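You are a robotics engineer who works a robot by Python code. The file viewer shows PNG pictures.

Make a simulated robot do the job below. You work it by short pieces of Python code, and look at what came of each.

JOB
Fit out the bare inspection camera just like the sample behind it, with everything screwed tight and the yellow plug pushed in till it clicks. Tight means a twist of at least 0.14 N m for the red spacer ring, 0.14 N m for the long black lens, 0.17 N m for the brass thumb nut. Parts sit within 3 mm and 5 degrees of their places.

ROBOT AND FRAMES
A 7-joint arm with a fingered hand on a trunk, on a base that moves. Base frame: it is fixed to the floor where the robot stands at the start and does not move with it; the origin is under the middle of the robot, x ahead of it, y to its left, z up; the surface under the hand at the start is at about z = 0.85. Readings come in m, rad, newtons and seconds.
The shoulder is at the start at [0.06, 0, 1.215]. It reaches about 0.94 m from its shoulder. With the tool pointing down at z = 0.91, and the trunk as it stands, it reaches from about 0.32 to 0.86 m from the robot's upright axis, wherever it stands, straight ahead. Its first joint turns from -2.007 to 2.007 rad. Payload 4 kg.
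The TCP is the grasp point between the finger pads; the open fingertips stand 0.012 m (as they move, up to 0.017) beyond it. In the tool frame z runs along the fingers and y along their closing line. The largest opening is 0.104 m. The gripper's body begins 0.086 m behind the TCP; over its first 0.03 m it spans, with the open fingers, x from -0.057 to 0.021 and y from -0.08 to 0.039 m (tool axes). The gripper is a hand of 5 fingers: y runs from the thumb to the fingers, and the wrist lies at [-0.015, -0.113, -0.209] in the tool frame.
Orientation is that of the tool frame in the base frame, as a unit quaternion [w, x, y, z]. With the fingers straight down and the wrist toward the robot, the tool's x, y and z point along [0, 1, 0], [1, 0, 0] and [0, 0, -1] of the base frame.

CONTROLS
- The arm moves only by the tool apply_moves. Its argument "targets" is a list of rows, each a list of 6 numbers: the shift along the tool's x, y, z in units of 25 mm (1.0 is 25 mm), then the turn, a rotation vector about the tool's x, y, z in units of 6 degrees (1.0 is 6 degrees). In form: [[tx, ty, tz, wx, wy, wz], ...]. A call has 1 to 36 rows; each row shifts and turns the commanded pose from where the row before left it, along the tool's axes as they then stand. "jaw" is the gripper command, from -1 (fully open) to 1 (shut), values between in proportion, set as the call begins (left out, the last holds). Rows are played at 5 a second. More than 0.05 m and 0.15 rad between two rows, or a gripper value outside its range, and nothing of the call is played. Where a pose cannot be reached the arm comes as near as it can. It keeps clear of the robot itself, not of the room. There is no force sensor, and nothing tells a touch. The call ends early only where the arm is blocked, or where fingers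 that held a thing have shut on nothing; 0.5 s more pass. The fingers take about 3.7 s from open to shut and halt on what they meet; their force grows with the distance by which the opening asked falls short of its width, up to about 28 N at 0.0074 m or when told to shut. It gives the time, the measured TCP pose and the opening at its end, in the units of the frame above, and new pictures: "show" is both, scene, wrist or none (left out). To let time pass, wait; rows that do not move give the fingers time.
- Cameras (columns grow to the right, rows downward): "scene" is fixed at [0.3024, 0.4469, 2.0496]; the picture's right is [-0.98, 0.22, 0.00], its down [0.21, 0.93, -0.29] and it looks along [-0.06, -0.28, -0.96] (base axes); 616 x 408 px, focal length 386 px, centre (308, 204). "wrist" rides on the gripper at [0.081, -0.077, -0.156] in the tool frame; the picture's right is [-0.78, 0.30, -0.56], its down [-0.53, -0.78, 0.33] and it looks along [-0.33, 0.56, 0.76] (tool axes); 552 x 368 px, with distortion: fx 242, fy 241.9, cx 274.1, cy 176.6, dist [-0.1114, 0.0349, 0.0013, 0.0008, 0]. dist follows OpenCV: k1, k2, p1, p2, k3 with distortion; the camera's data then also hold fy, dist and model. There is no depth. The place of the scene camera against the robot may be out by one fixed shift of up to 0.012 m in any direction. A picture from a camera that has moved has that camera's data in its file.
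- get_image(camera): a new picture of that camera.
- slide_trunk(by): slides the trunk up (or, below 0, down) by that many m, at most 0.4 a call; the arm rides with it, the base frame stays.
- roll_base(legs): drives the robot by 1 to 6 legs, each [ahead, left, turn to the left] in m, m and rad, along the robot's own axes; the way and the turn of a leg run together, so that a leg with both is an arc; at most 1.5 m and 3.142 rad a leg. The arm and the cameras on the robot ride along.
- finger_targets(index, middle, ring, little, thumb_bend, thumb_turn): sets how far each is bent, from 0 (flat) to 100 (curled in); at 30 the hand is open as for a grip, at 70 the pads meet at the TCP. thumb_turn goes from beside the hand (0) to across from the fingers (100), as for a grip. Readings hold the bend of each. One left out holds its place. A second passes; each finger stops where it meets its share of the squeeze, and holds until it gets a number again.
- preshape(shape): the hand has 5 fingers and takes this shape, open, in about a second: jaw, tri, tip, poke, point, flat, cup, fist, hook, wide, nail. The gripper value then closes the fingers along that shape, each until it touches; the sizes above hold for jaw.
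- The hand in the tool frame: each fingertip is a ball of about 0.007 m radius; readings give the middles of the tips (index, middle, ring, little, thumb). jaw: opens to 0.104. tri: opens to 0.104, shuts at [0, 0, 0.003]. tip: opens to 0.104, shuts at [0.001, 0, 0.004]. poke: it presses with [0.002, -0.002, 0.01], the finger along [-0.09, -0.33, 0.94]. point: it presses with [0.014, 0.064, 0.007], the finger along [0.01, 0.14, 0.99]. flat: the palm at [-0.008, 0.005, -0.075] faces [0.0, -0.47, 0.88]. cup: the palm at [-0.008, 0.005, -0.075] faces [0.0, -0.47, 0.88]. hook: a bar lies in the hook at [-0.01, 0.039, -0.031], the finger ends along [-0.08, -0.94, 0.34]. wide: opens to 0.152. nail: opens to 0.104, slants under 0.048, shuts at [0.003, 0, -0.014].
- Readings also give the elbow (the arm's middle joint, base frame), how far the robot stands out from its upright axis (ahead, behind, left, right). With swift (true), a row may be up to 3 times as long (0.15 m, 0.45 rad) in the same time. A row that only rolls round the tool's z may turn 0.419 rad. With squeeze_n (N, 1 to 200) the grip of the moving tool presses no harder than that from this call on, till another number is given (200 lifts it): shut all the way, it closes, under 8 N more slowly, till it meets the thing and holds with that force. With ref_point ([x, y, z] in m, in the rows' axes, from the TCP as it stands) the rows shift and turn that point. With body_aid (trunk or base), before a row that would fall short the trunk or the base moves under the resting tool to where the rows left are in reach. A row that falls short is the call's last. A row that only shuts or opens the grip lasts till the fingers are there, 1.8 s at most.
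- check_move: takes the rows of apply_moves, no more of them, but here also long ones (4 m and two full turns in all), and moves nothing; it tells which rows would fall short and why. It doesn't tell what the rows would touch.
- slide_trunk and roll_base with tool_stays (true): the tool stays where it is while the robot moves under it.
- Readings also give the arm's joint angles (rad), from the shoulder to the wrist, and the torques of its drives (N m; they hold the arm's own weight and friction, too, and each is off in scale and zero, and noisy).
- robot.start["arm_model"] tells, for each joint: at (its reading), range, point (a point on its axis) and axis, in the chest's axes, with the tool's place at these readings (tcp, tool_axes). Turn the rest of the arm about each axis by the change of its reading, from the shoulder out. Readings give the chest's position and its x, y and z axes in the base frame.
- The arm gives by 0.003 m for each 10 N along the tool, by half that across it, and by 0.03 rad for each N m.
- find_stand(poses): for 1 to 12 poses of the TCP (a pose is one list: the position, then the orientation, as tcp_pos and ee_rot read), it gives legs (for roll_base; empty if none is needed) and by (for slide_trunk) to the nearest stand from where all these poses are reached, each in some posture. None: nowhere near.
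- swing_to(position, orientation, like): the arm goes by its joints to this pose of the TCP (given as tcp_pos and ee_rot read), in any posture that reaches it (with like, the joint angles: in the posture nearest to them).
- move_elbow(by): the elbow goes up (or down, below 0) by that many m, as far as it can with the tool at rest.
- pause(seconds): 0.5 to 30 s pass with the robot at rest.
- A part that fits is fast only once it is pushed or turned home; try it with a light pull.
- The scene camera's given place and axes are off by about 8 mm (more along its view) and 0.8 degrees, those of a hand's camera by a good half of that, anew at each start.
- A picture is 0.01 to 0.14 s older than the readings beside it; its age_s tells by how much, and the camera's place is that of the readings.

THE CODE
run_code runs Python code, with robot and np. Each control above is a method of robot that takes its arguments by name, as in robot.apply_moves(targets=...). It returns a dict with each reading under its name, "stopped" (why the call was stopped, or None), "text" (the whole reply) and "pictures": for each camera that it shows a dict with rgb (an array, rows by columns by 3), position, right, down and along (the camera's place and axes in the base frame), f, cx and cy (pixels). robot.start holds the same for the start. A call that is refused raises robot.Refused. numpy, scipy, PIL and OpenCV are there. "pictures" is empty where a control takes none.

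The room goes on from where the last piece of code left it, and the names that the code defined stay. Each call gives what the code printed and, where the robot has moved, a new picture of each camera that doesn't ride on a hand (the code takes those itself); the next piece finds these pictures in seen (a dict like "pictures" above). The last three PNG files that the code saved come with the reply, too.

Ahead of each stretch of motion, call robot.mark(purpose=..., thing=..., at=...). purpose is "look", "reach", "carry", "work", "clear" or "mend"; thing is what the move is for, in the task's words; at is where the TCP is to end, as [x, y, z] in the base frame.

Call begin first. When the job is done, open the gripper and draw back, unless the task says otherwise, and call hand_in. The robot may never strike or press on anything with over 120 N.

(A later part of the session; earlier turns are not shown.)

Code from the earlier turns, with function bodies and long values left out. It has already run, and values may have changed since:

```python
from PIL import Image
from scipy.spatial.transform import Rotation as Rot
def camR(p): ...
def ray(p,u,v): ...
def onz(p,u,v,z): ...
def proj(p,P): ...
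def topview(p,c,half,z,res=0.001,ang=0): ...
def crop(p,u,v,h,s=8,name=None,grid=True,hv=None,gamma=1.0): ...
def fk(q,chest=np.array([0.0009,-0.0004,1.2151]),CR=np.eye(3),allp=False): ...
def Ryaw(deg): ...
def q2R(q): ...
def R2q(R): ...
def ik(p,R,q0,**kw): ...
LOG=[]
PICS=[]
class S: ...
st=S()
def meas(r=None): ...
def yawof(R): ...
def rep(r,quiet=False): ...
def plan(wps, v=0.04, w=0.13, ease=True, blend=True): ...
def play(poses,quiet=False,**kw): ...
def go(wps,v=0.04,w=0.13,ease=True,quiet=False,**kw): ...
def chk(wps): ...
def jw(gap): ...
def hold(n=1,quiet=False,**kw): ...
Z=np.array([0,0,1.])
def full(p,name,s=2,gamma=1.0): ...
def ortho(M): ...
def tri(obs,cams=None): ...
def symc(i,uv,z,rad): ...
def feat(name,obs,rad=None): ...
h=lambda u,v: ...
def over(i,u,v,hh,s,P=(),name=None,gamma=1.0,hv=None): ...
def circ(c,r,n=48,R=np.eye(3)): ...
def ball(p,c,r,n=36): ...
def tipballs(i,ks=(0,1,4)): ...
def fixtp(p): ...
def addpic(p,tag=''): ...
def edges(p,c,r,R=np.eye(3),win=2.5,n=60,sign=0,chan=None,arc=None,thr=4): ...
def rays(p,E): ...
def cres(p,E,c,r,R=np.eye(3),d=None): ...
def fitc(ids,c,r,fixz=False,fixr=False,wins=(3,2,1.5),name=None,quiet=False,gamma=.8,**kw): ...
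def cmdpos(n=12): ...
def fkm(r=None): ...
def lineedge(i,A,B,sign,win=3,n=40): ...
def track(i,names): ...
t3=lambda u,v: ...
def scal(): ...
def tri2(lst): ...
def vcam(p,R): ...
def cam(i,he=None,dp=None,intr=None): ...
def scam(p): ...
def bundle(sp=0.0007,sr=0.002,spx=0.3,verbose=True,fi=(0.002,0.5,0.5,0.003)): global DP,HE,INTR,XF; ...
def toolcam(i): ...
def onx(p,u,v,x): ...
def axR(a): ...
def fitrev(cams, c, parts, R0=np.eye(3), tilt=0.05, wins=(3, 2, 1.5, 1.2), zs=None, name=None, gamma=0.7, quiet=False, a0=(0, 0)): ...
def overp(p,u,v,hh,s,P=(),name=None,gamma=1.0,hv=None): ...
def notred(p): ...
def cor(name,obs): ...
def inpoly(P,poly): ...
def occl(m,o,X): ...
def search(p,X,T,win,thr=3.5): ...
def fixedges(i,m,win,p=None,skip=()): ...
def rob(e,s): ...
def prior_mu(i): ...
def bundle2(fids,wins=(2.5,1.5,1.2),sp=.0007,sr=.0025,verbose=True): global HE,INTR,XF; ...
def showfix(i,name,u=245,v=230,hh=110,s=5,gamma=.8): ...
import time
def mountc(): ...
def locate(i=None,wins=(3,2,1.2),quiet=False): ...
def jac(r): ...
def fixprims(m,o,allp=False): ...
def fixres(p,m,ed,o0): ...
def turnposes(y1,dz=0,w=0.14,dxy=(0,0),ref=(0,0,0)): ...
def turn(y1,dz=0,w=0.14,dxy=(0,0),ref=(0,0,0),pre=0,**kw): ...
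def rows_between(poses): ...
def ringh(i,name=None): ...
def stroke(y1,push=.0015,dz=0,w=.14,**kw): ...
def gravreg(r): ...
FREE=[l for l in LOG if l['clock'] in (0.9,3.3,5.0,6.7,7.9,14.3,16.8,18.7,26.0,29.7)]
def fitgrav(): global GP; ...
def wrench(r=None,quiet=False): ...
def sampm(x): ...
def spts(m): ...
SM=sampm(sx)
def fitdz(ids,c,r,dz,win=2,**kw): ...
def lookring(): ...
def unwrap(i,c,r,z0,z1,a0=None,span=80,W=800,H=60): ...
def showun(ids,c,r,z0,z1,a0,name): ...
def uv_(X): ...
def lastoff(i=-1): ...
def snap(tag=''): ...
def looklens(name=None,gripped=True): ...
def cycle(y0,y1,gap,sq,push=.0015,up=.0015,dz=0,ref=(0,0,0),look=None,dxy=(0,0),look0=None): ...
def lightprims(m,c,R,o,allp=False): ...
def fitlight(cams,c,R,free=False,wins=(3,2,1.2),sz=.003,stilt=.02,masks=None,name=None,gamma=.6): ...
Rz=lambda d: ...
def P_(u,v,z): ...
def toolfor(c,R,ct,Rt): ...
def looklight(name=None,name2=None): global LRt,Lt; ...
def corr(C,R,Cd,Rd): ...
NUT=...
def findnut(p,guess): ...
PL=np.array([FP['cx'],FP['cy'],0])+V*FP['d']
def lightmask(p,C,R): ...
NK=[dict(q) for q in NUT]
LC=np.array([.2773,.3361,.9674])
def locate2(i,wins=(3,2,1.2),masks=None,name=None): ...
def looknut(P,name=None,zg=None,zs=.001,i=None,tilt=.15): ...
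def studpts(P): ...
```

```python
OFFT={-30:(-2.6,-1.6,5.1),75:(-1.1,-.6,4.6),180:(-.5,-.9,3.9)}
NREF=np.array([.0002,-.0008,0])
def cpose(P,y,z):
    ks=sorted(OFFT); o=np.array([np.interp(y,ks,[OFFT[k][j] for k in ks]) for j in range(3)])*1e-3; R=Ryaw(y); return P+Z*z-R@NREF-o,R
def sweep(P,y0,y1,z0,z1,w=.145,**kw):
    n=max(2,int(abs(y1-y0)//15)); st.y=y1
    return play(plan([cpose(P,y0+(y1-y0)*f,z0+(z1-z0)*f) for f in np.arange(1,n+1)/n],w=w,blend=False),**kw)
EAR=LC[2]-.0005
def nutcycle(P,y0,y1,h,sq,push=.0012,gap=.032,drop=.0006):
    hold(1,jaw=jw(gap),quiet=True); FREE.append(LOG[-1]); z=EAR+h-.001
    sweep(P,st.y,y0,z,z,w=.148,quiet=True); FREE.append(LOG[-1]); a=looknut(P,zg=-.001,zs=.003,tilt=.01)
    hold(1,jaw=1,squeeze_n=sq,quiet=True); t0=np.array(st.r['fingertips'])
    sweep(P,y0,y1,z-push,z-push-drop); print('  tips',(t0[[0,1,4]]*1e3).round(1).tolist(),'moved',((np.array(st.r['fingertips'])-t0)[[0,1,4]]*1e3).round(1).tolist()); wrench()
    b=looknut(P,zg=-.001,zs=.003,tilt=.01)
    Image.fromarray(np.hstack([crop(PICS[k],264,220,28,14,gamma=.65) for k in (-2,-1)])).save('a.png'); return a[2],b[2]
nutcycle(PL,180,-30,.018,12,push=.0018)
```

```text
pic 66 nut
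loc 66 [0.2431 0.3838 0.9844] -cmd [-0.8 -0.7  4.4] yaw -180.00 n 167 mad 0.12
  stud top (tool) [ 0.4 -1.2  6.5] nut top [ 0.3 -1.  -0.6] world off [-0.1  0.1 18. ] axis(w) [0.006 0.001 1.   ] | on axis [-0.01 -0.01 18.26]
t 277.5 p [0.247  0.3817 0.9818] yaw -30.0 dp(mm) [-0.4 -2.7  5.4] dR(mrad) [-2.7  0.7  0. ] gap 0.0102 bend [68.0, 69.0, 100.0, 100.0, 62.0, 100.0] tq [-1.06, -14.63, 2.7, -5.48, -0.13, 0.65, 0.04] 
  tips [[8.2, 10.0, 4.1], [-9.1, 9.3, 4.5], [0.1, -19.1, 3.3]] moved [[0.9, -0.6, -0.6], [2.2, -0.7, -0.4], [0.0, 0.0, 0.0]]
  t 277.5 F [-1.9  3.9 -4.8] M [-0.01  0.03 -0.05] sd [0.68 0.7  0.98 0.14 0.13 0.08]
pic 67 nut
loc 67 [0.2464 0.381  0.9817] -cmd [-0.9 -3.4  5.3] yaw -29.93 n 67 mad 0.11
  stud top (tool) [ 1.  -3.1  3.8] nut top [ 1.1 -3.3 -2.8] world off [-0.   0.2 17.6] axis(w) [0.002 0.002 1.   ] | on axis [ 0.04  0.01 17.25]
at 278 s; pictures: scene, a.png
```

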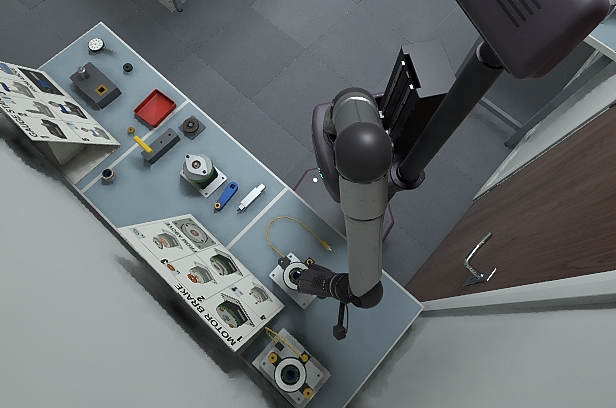

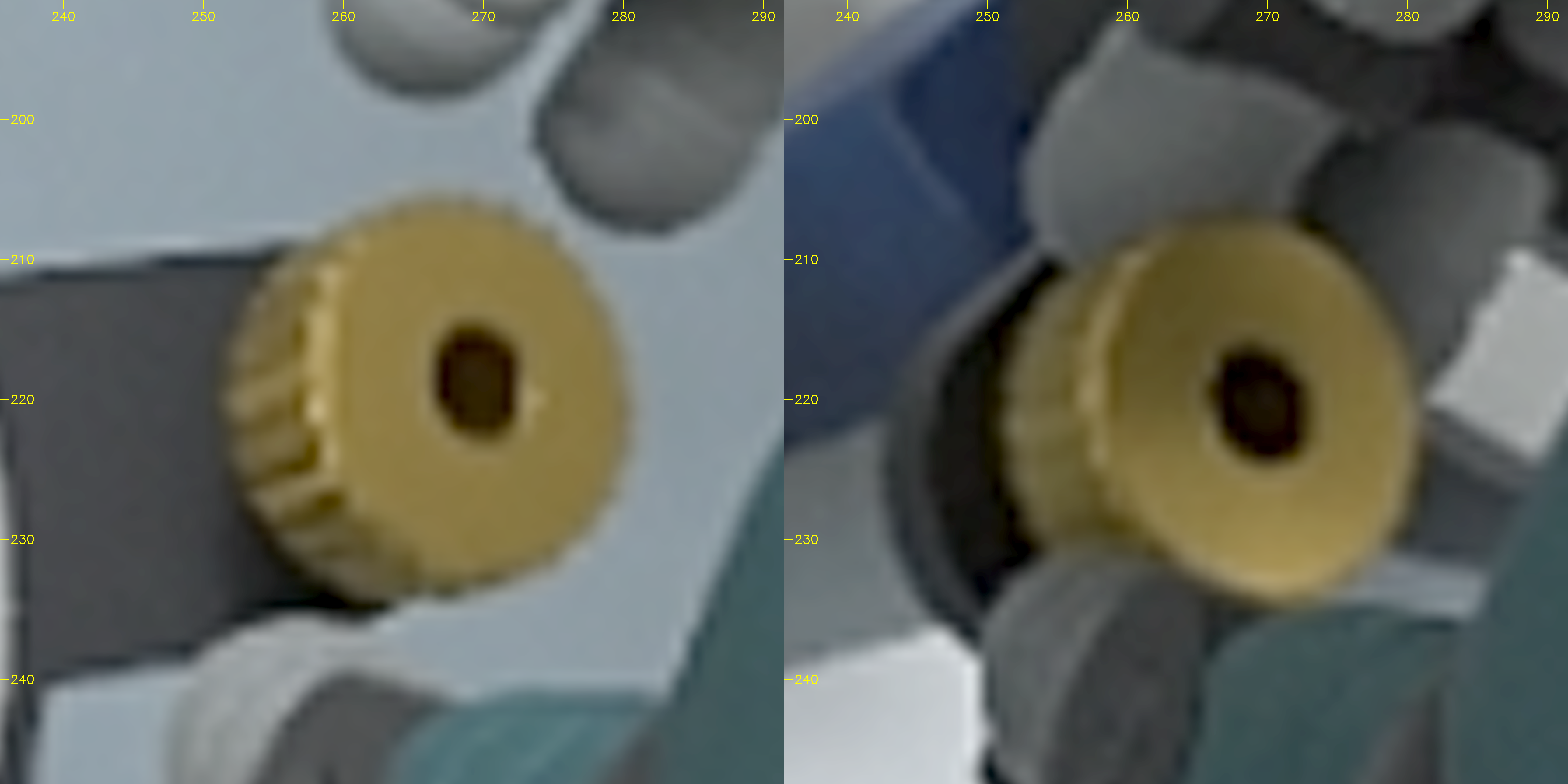

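```python
NREF=np.array([.0003,-.002,0]); OFFT[-30]=(-2.,-1.2,5.1); OFFT[180]=(-.6,-.8,4.2)
a,b=nutcycle(PL,180,-30,.0175,12,push=.0008)
if wrench(quiet=True)[5]>-.15 and b<.0171: a,b=nutcycle(PL,180,-30,b+.0002,12,push=.0005)
```

```text
pic 68 nut
loc 68 [0.2417 0.3841 0.9816] -cmd [-1.1 -0.4  2.4] yaw 179.83 n 166 mad 0.16
  stud top (tool) [ 0.7 -2.5  3.7] nut top [ 0.4 -2.  -2.2] world off [-0.5  0.3 17. ] axis(w) [0.002 0.001 1.   ] | on axis [-0.09 -0.09 17.73]
t 293.0 p [0.2471 0.3813 0.9802] yaw -30.2 dp(mm) [-0.7 -2.   3.3] dR(mrad) [-1.   1.7 -2.7] gap 0.013 bend [67.0, 69.0, 100.0, 100.0, 62.0, 100.0] tq [-0.89, -13.24, 2.21, -3.13, 0.45, -0.18, -0.07] 
  tips [[9.1, 9.7, 4.1], [-8.9, 9.2, 4.0], [-0.2, -19.7, 2.8]] moved [[0.0, 0.0, 0.0], [1.0, -0.4, -1.5], [0.5, 2.0, -0.4]]
  t 293.0 F [-3.3 -0.6 -5.5] M [-0.01 -0.03 -0.08] sd [0.69 0.7  0.99 0.14 0.13 0.08]
pic 69 nut
loc 69 [0.2456 0.3811 0.9802] -cmd [-2.1 -2.3  3.3] yaw -30.20 n 65 mad 0.15
  stud top (tool) [ 1.3 -2.4  2.3] nut top [ 1.5 -2.3 -3.8] world off [ 0.2  0.1 17.1] axis(w) [0.003 0.001 1.   ] | on axis [ 0.22  0.06 17.11]
at 293 s; pictures: scene, a.png
```

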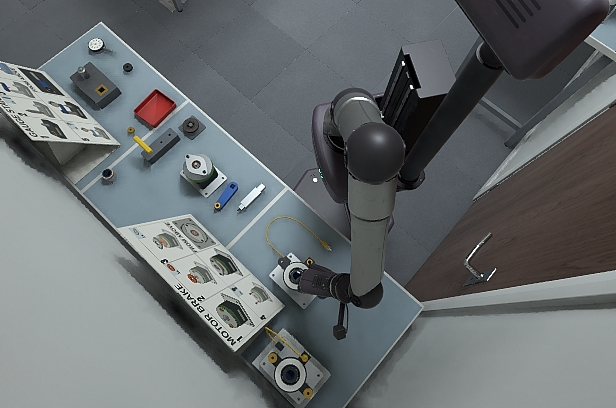

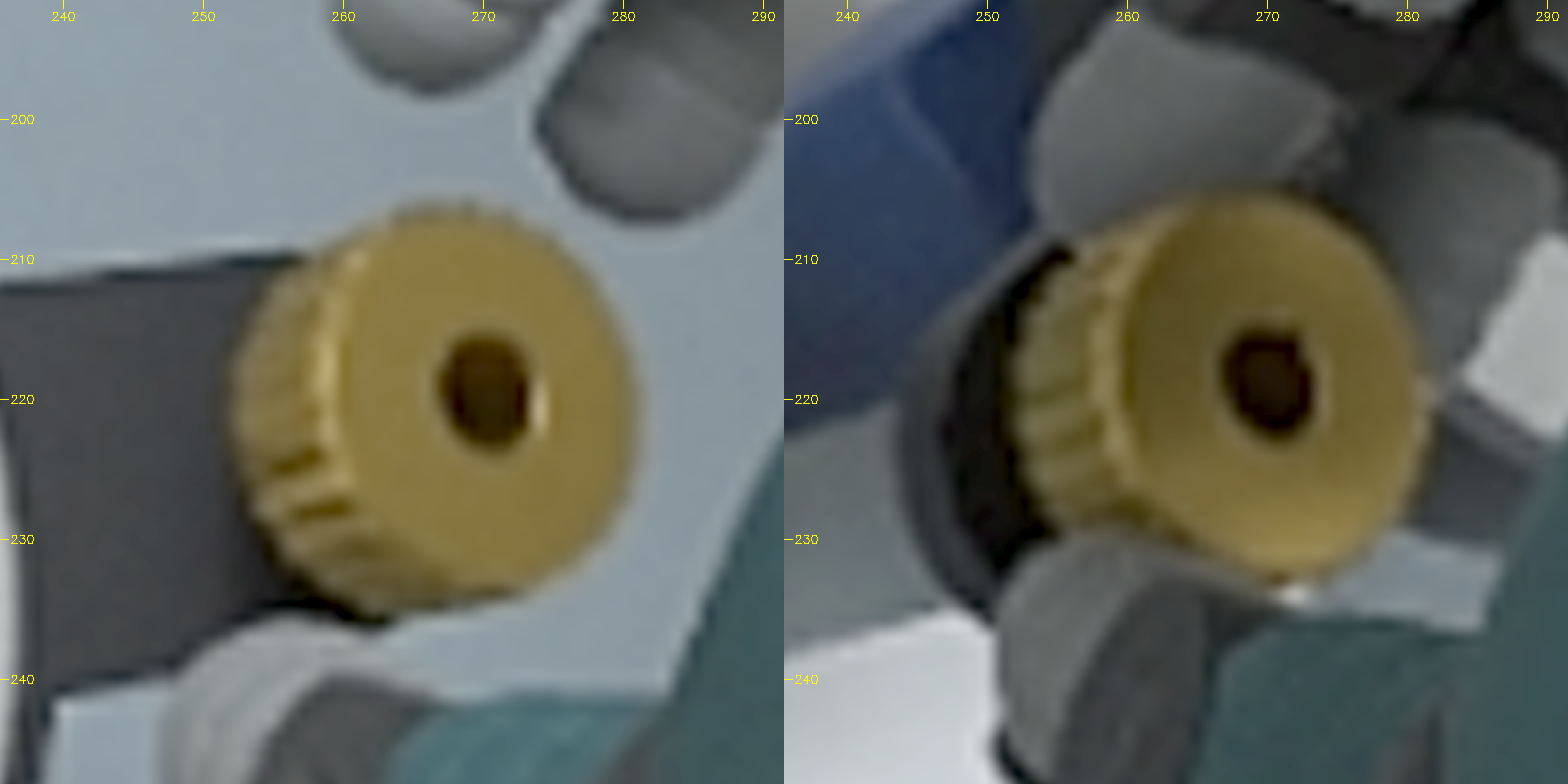

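```python
a,b=nutcycle(PL,180,-30,.0175,12,push=.0004)
if wrench(quiet=True)[5]>-.15: a,b=nutcycle(PL,180,-30,.0168,12,push=.0004)
```

```text
pic 70 nut
loc 70 [0.2412 0.3842 0.9799] -cmd [-1.6 -0.3  0.7] yaw 179.83 n 168 mad 0.13
  stud top (tool) [ 0.8 -3.   2. ] nut top [ 0.5 -2.  -3.5] world off [-1.   0.2 16.5] axis(w) [ 0.005 -0.004  1.   ] | on axis [-0.37 -0.37 17.67]
t 308.2 p [0.2484 0.3773 0.9793] yaw -30.1 dp(mm) [ 0.6 -6.   2. ] dR(mrad) [ 1.3 -6.2 -1.7] gap 0.0027 bend [67.0, 72.0, 100.0, 100.0, 67.0, 100.0] tq [-0.44, -16.4, 0.6, -6.99, -0.52, 0.69, 0.28] 
  tips [[8.8, 10.2, 2.6], [-8.8, 10.1, 3.6], [-0.3, -19.7, 2.9]] moved [[2.3, -2.2, 1.6], [-1.2, -8.4, -1.6], [-11.7, 12.7, -2.5]]
  t 308.2 F [ 0.2  5.7 -2.5] M [ 0.01  0.05 -0.19] sd [0.7  0.7  1.   0.14 0.13 0.09]
pic 71 nut
loc 71 [0.2469 0.3774 0.9782] -cmd [-0.8 -6.   0.9] yaw -30.07 n 67 mad 0.14
  stud top (tool) [ 3.8 -5.4  0.3] nut top [ 3.2 -4.3 -3.6] world off [ 0.6 -1.  14.9] axis(w) [-0.004  0.001  1.   ] | on axis [ 0.31  0.08 16.53]
at 308 s; pictures: scene, a.png
```

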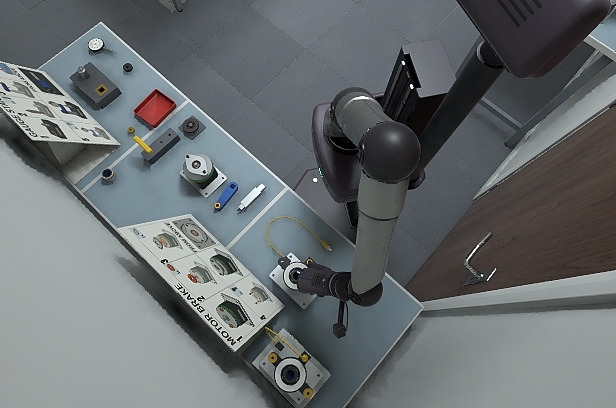

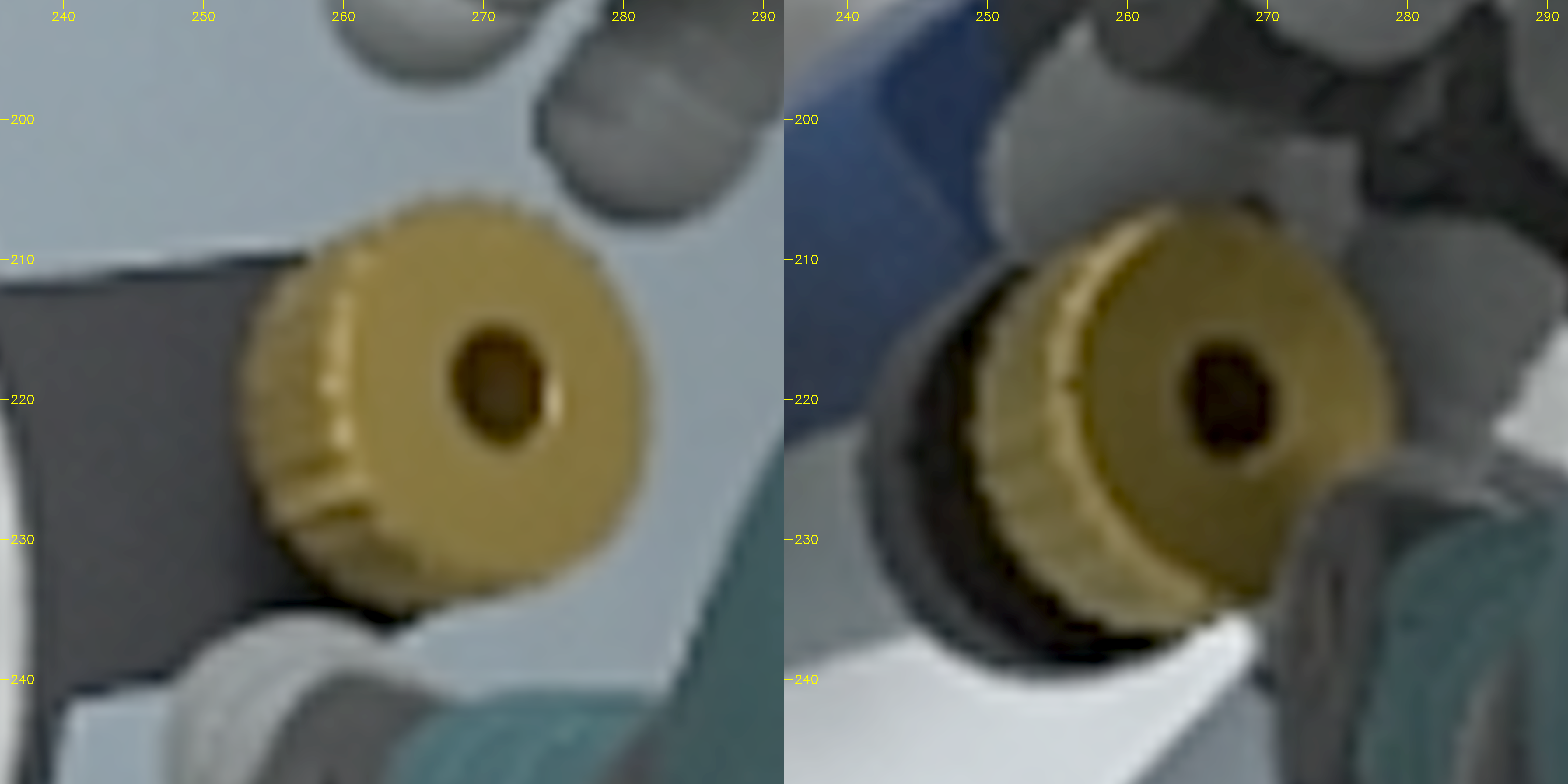

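```python
print('cmd offset',((cmdpos(8)-st.cp)*1e3).round(1))
hold(1,jaw=jw(.034)); FREE.append(LOG[-1]); looknut(PL,zg=-.003,zs=.003,tilt=.01)
print('cmd offset',((cmdpos(8)-st.cp)*1e3).round(1))
for l in LOG[-16:]: print(l['clock'],((np.array(l['tcp_pos'])-l['cp'])*1e3).round(1),l['chest position'],l['trunk travel left (down, up)'],l['finger_gap'],round(yawof(l['cR'])))
for k in (6,54):
    c=cam(k); sl,sR=fitlight([c],np.array([SM['cx'],SM['cy'],SM['z3']+.007]),Rz(np.degrees(SM['th'])),stilt=1e-4,sz=.001,wins=(2.5,1.5,1.2))
    E=sl-sR[:,1]*.0575-Z*.0005
    ims=over(k,*proj(c,E+Z*.01)[0],16,25,[np.vstack([circ(E+Z*.015,.0108,24),circ(E+Z*.015,.0032,12),circ(E+Z*.0055,.0105,24)]),circ(E,.007,24)],'a.png' if k==6 else 'b.png',gamma=.7)
a=showun([66,68,70],PL+Z*EAR,.0108,.0095,.015,315,None);b=showun([65,67,69,71,72],PL+Z*EAR,.0108,.0095,.015,105,None); Image.fromarray(np.vstack([a,b])).save('c.png')
```

```text
cmd offset [-1.  -1.   0.7]
t 309.6 p [0.2476 0.3805 0.9797] yaw -30.4 dp(mm) [-0.2 -2.8  2.4] dR(mrad) [-1.7 -1.  -7.2] gap 0.0346 bend [56.0, 55.0, 95.0, 96.0, 57.0, 100.0] tq [-0.07, -14.12, -0.26, -3.52, -0.22, -0.42, 0.01] 
pic 72 nut
loc 72 [0.2463 0.381  0.9794] -cmd [-1.4 -2.4  2.1] yaw -30.39 n 63 mad 0.13
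  stud top (tool) [ 1.  -3.1  1.5] nut top [ 1.2 -3.2 -4.1] world off [ 0.   0.3 16.6] axis(w) [-0.001  0.001  1.   ] | on axis [ 0.07  0.02 16.26]
cmd offset [-1.1 -1.   0.5]
259.8 [-2.2  0.1  4.9] [0.0013, 0.0032, 1.2143] [-0.795, 0.195] 0.013 -30
260.7 [-2.  -0.8  5.4] [0.0009, 0.0031, 1.2143] [-0.795, 0.195] 0.0132 -30
261.6 [-0.5 -0.2  7.2] [-0.0001, 0.0018, 1.2149] [-0.795, 0.195] 0.0132 -30
263.3 [-0.2 -0.2  4.8] [0.0006, 0.0024, 1.2147] [-0.795, 0.195] 0.0309 -30
269.6 [-0.8 -0.6  5.7] [0.0022, 0.001, 1.2153] [-0.795, 0.195] 0.0309 -180
271.5 [-0.4 -1.8  4.9] [0.0019, 0.001, 1.2153] [-0.795, 0.195] 0.0111 -180
277.5 [-0.4 -2.7  5.4] [0.0006, 0.0014, 1.2148] [-0.795, 0.195] 0.0102 -30
279.0 [-1.1 -0.5  3.5] [-0.0001, 0.0029, 1.214] [-0.795, 0.195] 0.0329 -30
284.9 [-0.6  0.1  2.4] [0.0022, 0.0029, 1.2142] [-0.795, 0.195] 0.0324 -180
286.9 [-1.1  0.2  2.5] [0.0021, 0.0029, 1.2142] [-0.795, 0.195] 0.0138 -180
293.0 [-0.7 -2.   3.3] [0.0011, 0.0029, 1.2139] [-0.795, 0.195] 0.013 -30
294.4 [-2.4 -1.7  2.6] [0.0004, 0.003, 1.2137] [-0.795, 0.195] 0.0348 -30
300.3 [-0.6 -0.3  1.3] [0.0023, 0.003, 1.2138] [-0.795, 0.195] 0.0315 -180
302.1 [-0.4 -0.4 -0.6] [0.0025, 0.003, 1.2138] [-0.795, 0.195] 0.0138 -180
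308.2 [ 0.6 -6.   2. ] [0.0014, 0.0009, 1.2155] [-0.795, 0.195] 0.0027 -30
309.6 [-0.2 -2.8  2.4] [0.0002, 0.003, 1.2139] [-0.795, 0.195] 0.0346 -30
light [0.3422 0.5729 1.0366] +- [0.5 1.3 0.5 0.1 0.1 6. ] u [0.812 0.583 0.   ] yaw 35.67 z [-0. -0.  1.] mad 0.23
light [0.3417 0.572  1.0364] +- [0.5 0.9 0.4 0.1 0.1 4.9] u [0.813 0.582 0.   ] yaw 35.59 z [-0.  0.  1.] mad 0.22
at 310 s; pictures: scene, a.png, b.png, c.png
```

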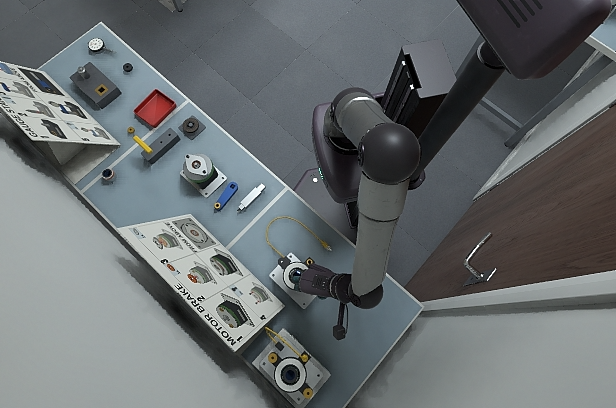

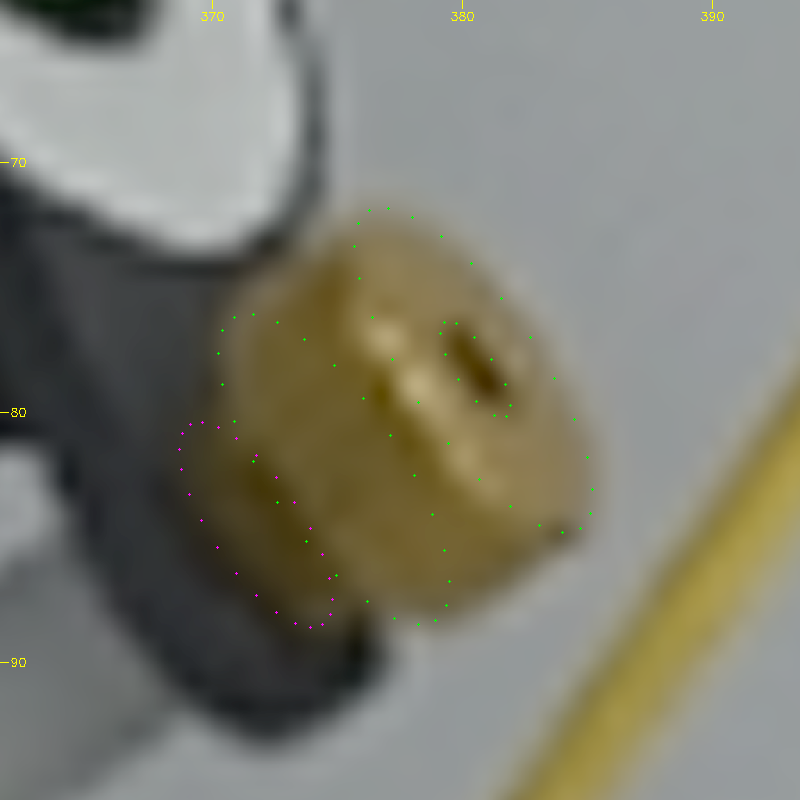

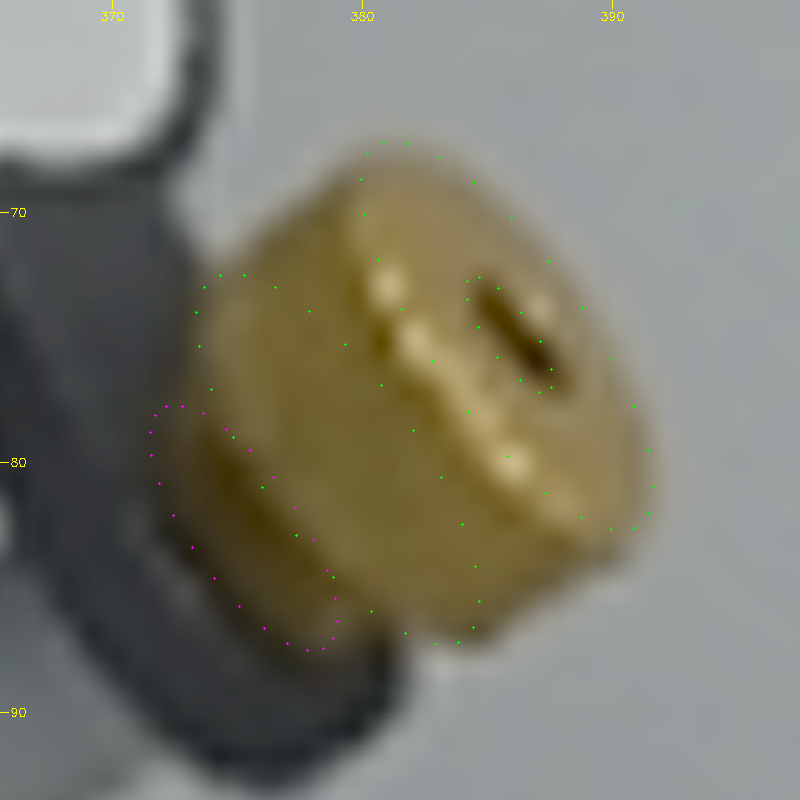

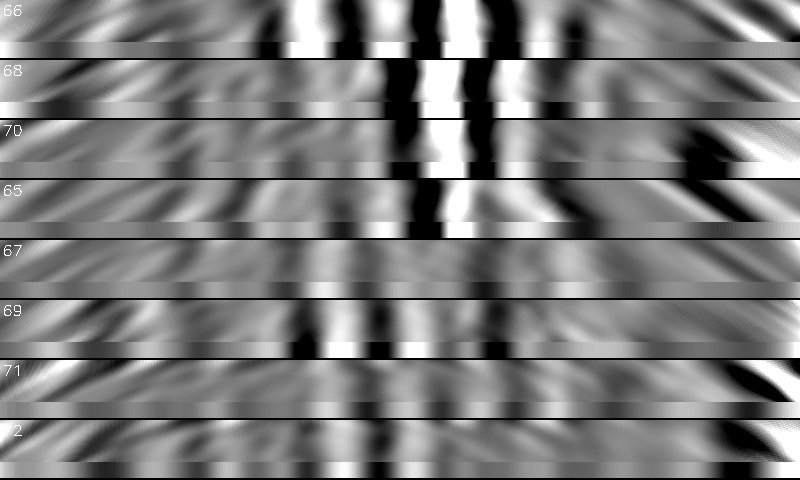

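```python
def sync(quiet=False):
    rng=np.random.default_rng(1); T=np.array(st.r['fingertips']); A=[];B=[]
    for k in range(6):
        d=np.eye(3)[k//2]*(.25 if k%2 else -.25)+rng.uniform(-.01,.01,3); r=robot.check_move(targets=[[*map(float,d/.025),0,0,0]])
        A.append((T+d).mean(0)); B.append(np.mean(r['fingertips at the last pose, as now bent (base frame)'],0))
    A=np.array(A);B=np.array(B); R=ortho((B-B.mean(0)).T@(A-A.mean(0))); p=B.mean(0)-R@A.mean(0); res=np.abs(A@R.T+p-B).max()
    if not quiet: print('sync dp',((p-st.cp)*1e3).round(1),'dR',(Rot.from_matrix(R@st.cR.T).as_rotvec()*1e3).round(1),'res',round(res*1e3,2))
    if res<.001: st.cp,st.cR=p,R
t0=time.time(); sync(); print(time.time()-t0, st.cp, meas()[0], cam(72)['tp'], (Rot.from_matrix(meas()[1]@st.cR.T).as_rotvec()*1e3).round(1))
OFFT={-30:(-.7,-.7,.5),75:(-.2,0,.3),180:(0,.3,0)}; NREF=np.array([.0,-.0018,0])
def nutcycle(P,y0,y1,h,sq,push=.0008,gap=.032,drop=.0006,opened=False):
    if not opened: hold(1,jaw=jw(gap),quiet=True); FREE.append(LOG[-1]); sync()
    z=EAR+h-.0012
    sweep(P,st.y,y0,z,z,w=.148,quiet=True); FREE.append(LOG[-1]); sync(); a=looknut(P,zg=-.001,zs=.003,tilt=.01)
    hold(1,jaw=1,squeeze_n=sq,quiet=True); t0=np.array(st.r['fingertips']); sync()
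    sweep(P,y0,y1,z-push,z-push-drop); sync(); print('  tips',(t0[[0,1,4]]*1e3).round(1).tolist(),'moved',((np.array(st.r['fingertips'])-t0)[[0,1,4]]*1e3).round(1).tolist()); wrench()
    b=looknut(P,zg=-.001,zs=.003,tilt=.01)
    Image.fromarray(np.hstack([crop(PICS[k],264,220,28,14,gamma=.65) for k in (-2,-1)])).save('a.png'); return a[2],b[2]
nutcycle(PL,180,-30,.0165,12,push=.0003,opened=True)
```

```text
sync dp [-1.1 -1.   0.5] dR [ 0.2  1.1 -1.9] res 0.31
0.8245768547058105 [0.2467 0.3823 0.9778] [0.2476 0.3805 0.9797] [0.2463 0.381  0.9794] [-2.  -2.1 -5.2]
sync dp [-0.6 -0.1 -0.5] dR [ 0.9 -0.2 -1.8] res 0.37
pic 73 nut
loc 73 [0.2411 0.3832 0.9814] -cmd [-0.7  0.1 -0.3] yaw -179.99 n 162 mad 0.13
  stud top (tool) [-0.2 -3.1  3.5] nut top [-0.6 -2.3 -1.2] world off [-0.8  0.4 15.8] axis(w) [-0.003  0.     1.   ] | on axis [-0.21 -0.2  16.96]
sync dp [ 0.2 -0.   0.6] dR [-0. -0. -0.] res 0.37
t 323.4 p [0.2451 0.382  0.9817] yaw -30.1 dp(mm) [-1.3 -1.2  0.9] dR(mrad) [-2.7  0.7 -1.7] gap 0.0139 bend [67.0, 67.0, 100.0, 100.0, 62.0, 100.0] tq [-0.57, -16.11, 0.11, -3.66, 0.14, -1.38, -0.12] 
sync dp [-0.2  0.2  0.2] dR [0.9 0.2 1.6] res 0.24
  tips [[7.7, 10.3, 3.0], [-9.0, 10.3, 4.6], [0.1, -18.2, 2.6]] moved [[0.8, 0.4, 1.2], [0.9, 0.7, -0.8], [0.4, 1.6, 0.2]]
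  t 323.4 F [-4.1 -3.1  2.9] M [-0.05  0.04 -0.08] sd [0.7  0.7  1.   0.14 0.13 0.09]
pic 74 nut
loc 74 [0.2452 0.3827 0.9812] -cmd [-1.  -0.7  0.2] yaw -30.17 n 66 mad 0.15
  stud top (tool) [ 0.1 -1.3  3.3] nut top [ 0.7 -1.6 -2.6] world off [ 0.   0.7 16.9] axis(w) [0.001 0.    1.   ] | on axis [ 0.18  0.05 15.92]
at 323 s; pictures: scene, a.png
```

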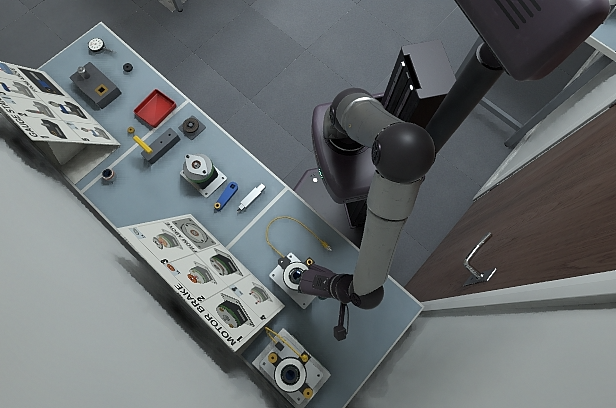

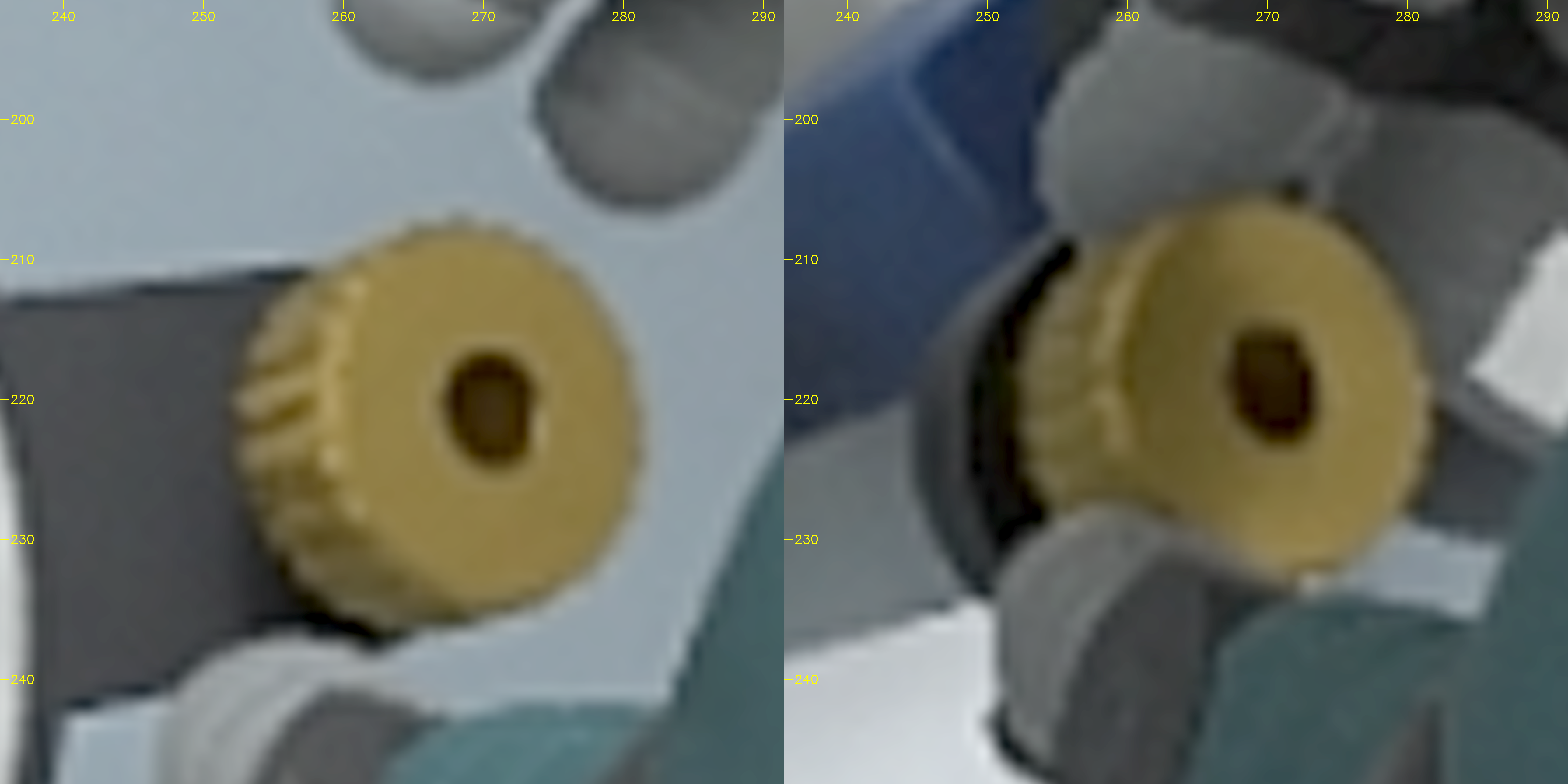

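```python
OFFT[-30]=(-1.2,-1.2,.5); OFFT[180]=(-.6,.1,0)
nutcycle(PL,180,-30,.016,18,push=.0004)
```

```text
sync dp [0.3 0.2 0. ] dR [-0.2 -0.4 -0.5] res 0.23
sync dp [ 0.  -0.  -0.5] dR [-1.1  0.9  0.3] res 0.48
pic 75 nut
loc 75 [0.2433 0.384  0.9812] -cmd [ 0.3  0.8 -0. ] yaw -179.93 n 164 mad 0.13
  stud top (tool) [ 0.6 -0.9  3.3] nut top [ 0.5 -0.6 -1.7] world off [-0.3  0.1 16. ] axis(w) [0.003 0.002 1.   ] | on axis [-0.08 -0.09 16.34]
sync dp [0.  0.4 0.1] dR [ 0. -0.  0.] res 0.48
t 340.6 p [0.2465 0.3818 0.9817] yaw -29.9 dp(mm) [-0.4 -1.9  1.5] dR(mrad) [-2.5 -3.7  1.8] gap 0.0087 bend [67.0, 68.0, 100.0, 100.0, 64.0, 100.0] tq [1.06, -17.84, -0.6, -5.25, -1.09, -0.83, 0.18] 
sync dp [-0.1 -0.2  1.2] dR [ 0.4 -0.7  0.4] res 0.47
  tips [[8.5, 10.5, 4.5], [-10.0, 10.3, 4.2], [1.0, -16.6, 2.9]] moved [[0.0, 0.0, 0.0], [0.8, -0.5, -0.2], [0.0, 0.0, 0.0]]
  t 340.6 F [2.8 0.8 2. ] M [ 0.08  0.03 -0.01] sd [0.69 0.7  0.98 0.14 0.13 0.09]
pic 76 nut
loc 76 [0.2451 0.382  0.9807] -cmd [-1.8 -1.5 -0.7] yaw -29.87 n 66 mad 0.16
  stud top (tool) [ 0.8 -1.5  2.8] nut top [ 1.3 -1.5 -2.3] world off [ 0.2  0.5 16.1] axis(w) [-0.002 -0.     1.   ] | on axis [ 0.34  0.1  15.48]
at 341 s; pictures: scene, a.png
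```

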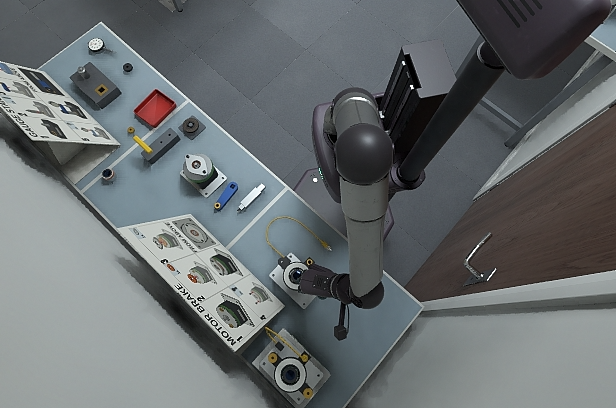

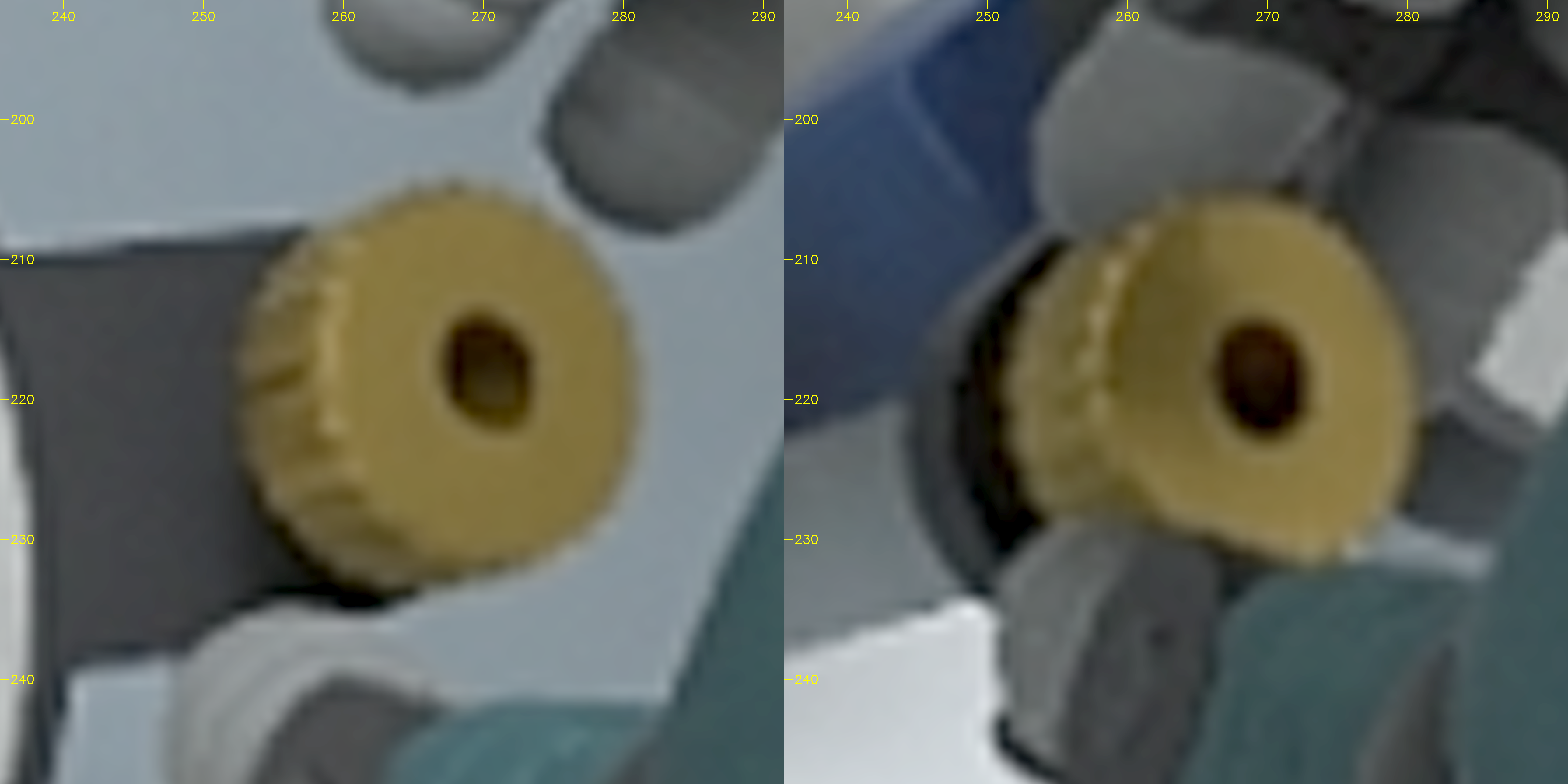

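```python
def nutfinal(P,ys,h,sq=30,gap=.032):
    hold(1,jaw=jw(gap),quiet=True); FREE.append(LOG[-1]); sync(True); z=EAR+h-.0012
    sweep(P,st.y,ys[0],z,z,w=.148,quiet=True); FREE.append(LOG[-1]); sync(True); looknut(P,zg=-.001,zs=.003,tilt=.01)
    hold(1,jaw=1,squeeze_n=sq,quiet=True); t0=np.array(st.r['fingertips']); sync(True); ids=[snap('grip')]; print((t0[[0,1,4]]*1e3).round(1).tolist())
    for y0,y1 in zip(ys[:-1],ys[1:]):
        sweep(P,y0,y1,z-.0005,z-.0005); sync(True); dt=(np.array(st.r['fingertips'])-t0)[[0,1,4]]*1e3; print('  moved',dt.round(1).tolist()); w_=wrench(); looknut(P,zg=-.001,zs=.003,tilt=.01); ids.append(len(PICS)-1)
        if dt[2,0]-dt[:2,0].mean()<-2.5 or w_[5]<-.22: break
    Image.fromarray(np.hstack([crop(PICS[k],266,220,28,8,gamma=.65) for k in ids])).save('a.png')
fitgrav(); nutfinal(PL,[180,112,45,-22],.0155)
```

```text
grav res [0.33 0.45 0.19 0.26 0.07 0.09 0.04] 57
pic 77 nut
loc 77 [0.2418 0.3843 0.9818] -cmd [-1.3  1.3  0.7] yaw -179.91 n 168 mad 0.12
  stud top (tool) [ 0.9 -2.4  3.9] nut top [ 1.  -2.2 -0.8] world off [-0.2 -0.1 15.7] axis(w) [ 0.005 -0.002  1.   ] | on axis [-0.15 -0.15 15.71]
pic 78 grip
[[13.7, 9.4, 4.8], [-7.4, 4.8, 2.6], [-7.7, -7.5, -0.1]]
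t 352.8 p [0.2351 0.3863 0.9803] yaw 112.5 dp(mm) [-8.7  1.3 -0.2] dR(mrad) [-2.3  1.6  8.5] gap 0.0001 bend [73.0, 63.0, 100.0, 100.0, 81.0, 100.0] tq [5.74, -17.01, -0.25, -8.99, -0.97, -1.84, -0.48] 
  moved [[-7.1, -14.8, -3.9], [-1.1, 8.7, 5.6], [2.6, 20.7, -7.3]]
  t 352.8 F [14.4 -2.8 -0.6] M [ 0.01 -0.02 -0.07] sd [0.67 0.99 1.61 0.14 0.14 0.1 ]
pic 79 nut
loc 79 [0.2357 0.3843 0.98  ] -cmd [-8.  -0.2 -0.2] yaw 112.49 n 156 mad 0.10
  stud top (tool) [-7.4 -4.1  2.1] nut top [-3.9 -7.1 -1. ] world off [-2.1 -4.1 14.1] axis(w) [0.002 0.006 1.   ] | on axis [-0.03  0.02  7.43]
t 355.5 p [0.2412 0.3924 0.9805] yaw 45.3 dp(mm) [-4.7  7.4  0.2] dR(mrad) [ 3.7 -1.5  5.8] gap 0.0001 bend [73.0, 62.0, 100.0, 100.0, 82.0, 100.0] tq [4.82, -11.45, -6.0, 0.99, 0.45, -1.83, -0.48] 
  moved [[-6.8, -16.1, -3.5], [-1.1, 8.7, 5.6], [2.5, 21.7, -7.4]]
  t 355.5 F [  6.6 -14.    2.1] M [ 0.01 -0.03 -0.08] sd [0.8  1.16 1.66 0.14 0.13 0.1 ]
pic 80 nut
loc 80 [0.2412 0.3909 0.9806] -cmd [-4.3  5.7  0.2] yaw 45.32 n 130 mad 0.10
  stud top (tool) [-7.4 -3.3  2.7] nut top [-3.2 -6.8 -1.1] world off [-5.4  0.4 14.8] axis(w) [ 0.002 -0.003  1.   ] | on axis [0.01 0.15 7.02]
t 358.0 p [0.2509 0.3925 0.9826] yaw -21.0 dp(mm) [3.9 8.7 2.4] dR(mrad) [ 21.7 -14.3  16.9] gap 0.0001 bend [74.0, 61.0, 100.0, 100.0, 81.0, 100.0] tq [-0.59, -9.21, 1.79, 5.62, 2.99, -3.72, -0.8] 
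  moved [[-9.3, -18.2, -6.3], [2.1, 8.0, 6.4], [4.5, 19.7, -6.1]]
  t 358.0 F [-12.  -20.1  -0.6] M [-0.16  0.01 -0.19] sd [0.73 0.72 1.03 0.14 0.13 0.09]
pic 81 nut
loc 81 [0.2501 0.3916 0.9823] -cmd [2.6 7.4 2.3] yaw -21.07 n 45 mad 0.13
  stud top (tool) [-9.9 -2.6  4.2] nut top [ -2.9 -13.8  -0.7] world off [-8.  10.5 16.1] axis(w) [-0.011 -0.022  1.   ] | on axis [-3.87 -1.36 -3.35]
at 358 s; pictures: scene, a.png
```

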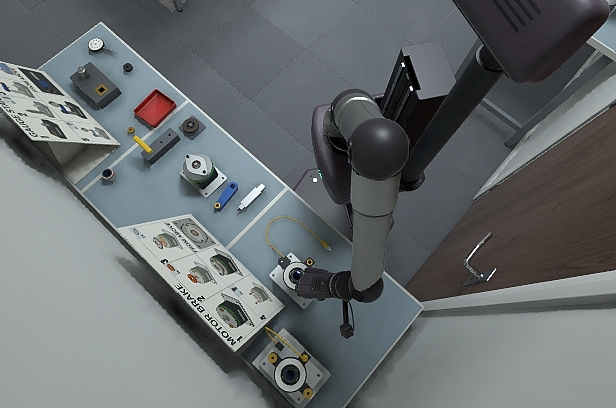

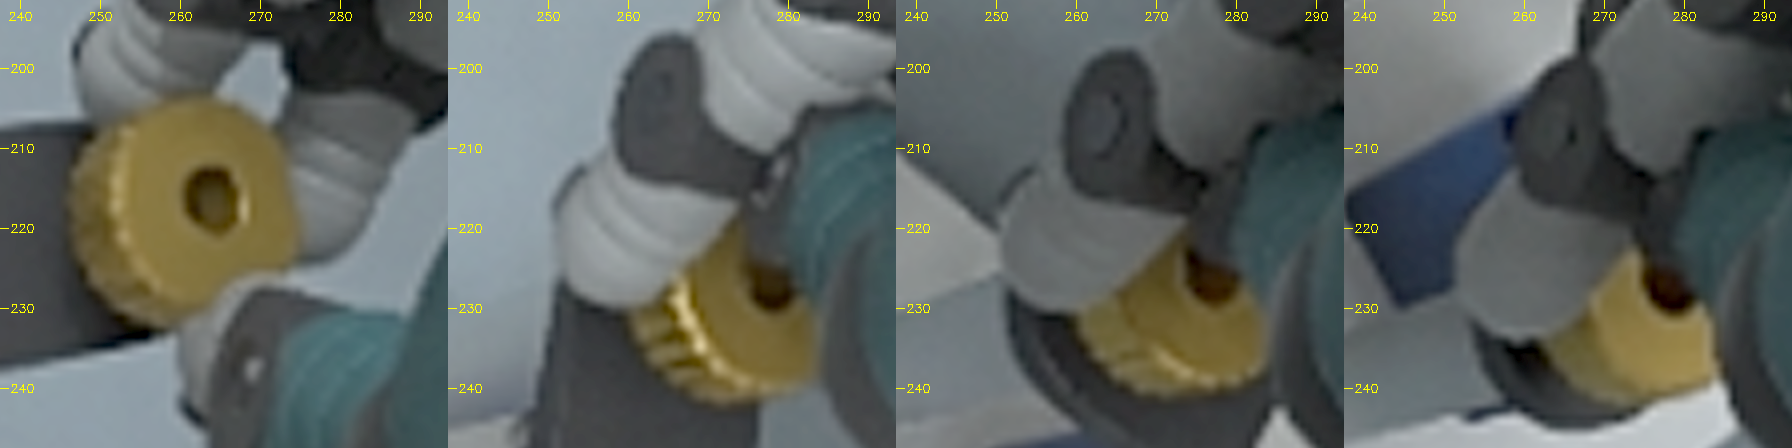

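```python
robot.mark(purpose='mend',thing='brass thumb nut',at=list(PL+Z*.998))
go([(st.cp+[.002,.005,.006],st.cR),(st.cp+[0,0,.018],st.cR)],v=.005,jaw=jw(.034),squeeze_n=18); wrench(); sync(); print(st.r['fingertips'])
looknut(PL,zg=.016,zs=.003,tilt=.01); full(PICS[-1],'a.png',3,gamma=.7);
```

```text
t 359.7 p [0.2463 0.3843 0.9984] yaw -21.9 dp(mm) [-1.3  0.1  0.3] dR(mrad) [-0.6 -3.7  2.9] gap 0.0342 bend [57.0, 56.0, 95.0, 96.0, 57.0, 100.0] tq [0.54, -15.68, 0.34, -4.28, -0.46, -0.7, -0.03] 
  t 359.7 F [-0.1 -0.7  0.7] M [0.05 0.06 0.06] sd [0.71 0.71 1.02 0.14 0.13 0.09]
sync dp [ 0.3 -0.3  0.1] dR [-0.9 -0.4  0. ] res 0.32
[[0.009, 0.0243, 0.0039], [-0.0095, 0.025, 0.0039], [-0.0245, -0.0074, -0.0558], [-0.0371, -0.0089, -0.0623], [-0.0004, -0.0256, 0.003]]
pic 82 nut
loc 82 [0.2456 0.3834 0.9985] -cmd [-2.2 -0.5  0.4] yaw -21.87 n 74 mad 0.21
  stud top (tool) [-0.6 -1.4 20.6] nut top [ 0.2 -2.  14.2] world off [-0.3  0.9 17.5] axis(w) [-0.003 -0.001  1.   ] | on axis [ 0.06  0.02 15.95]
at 360 s; pictures: scene, a.png
```

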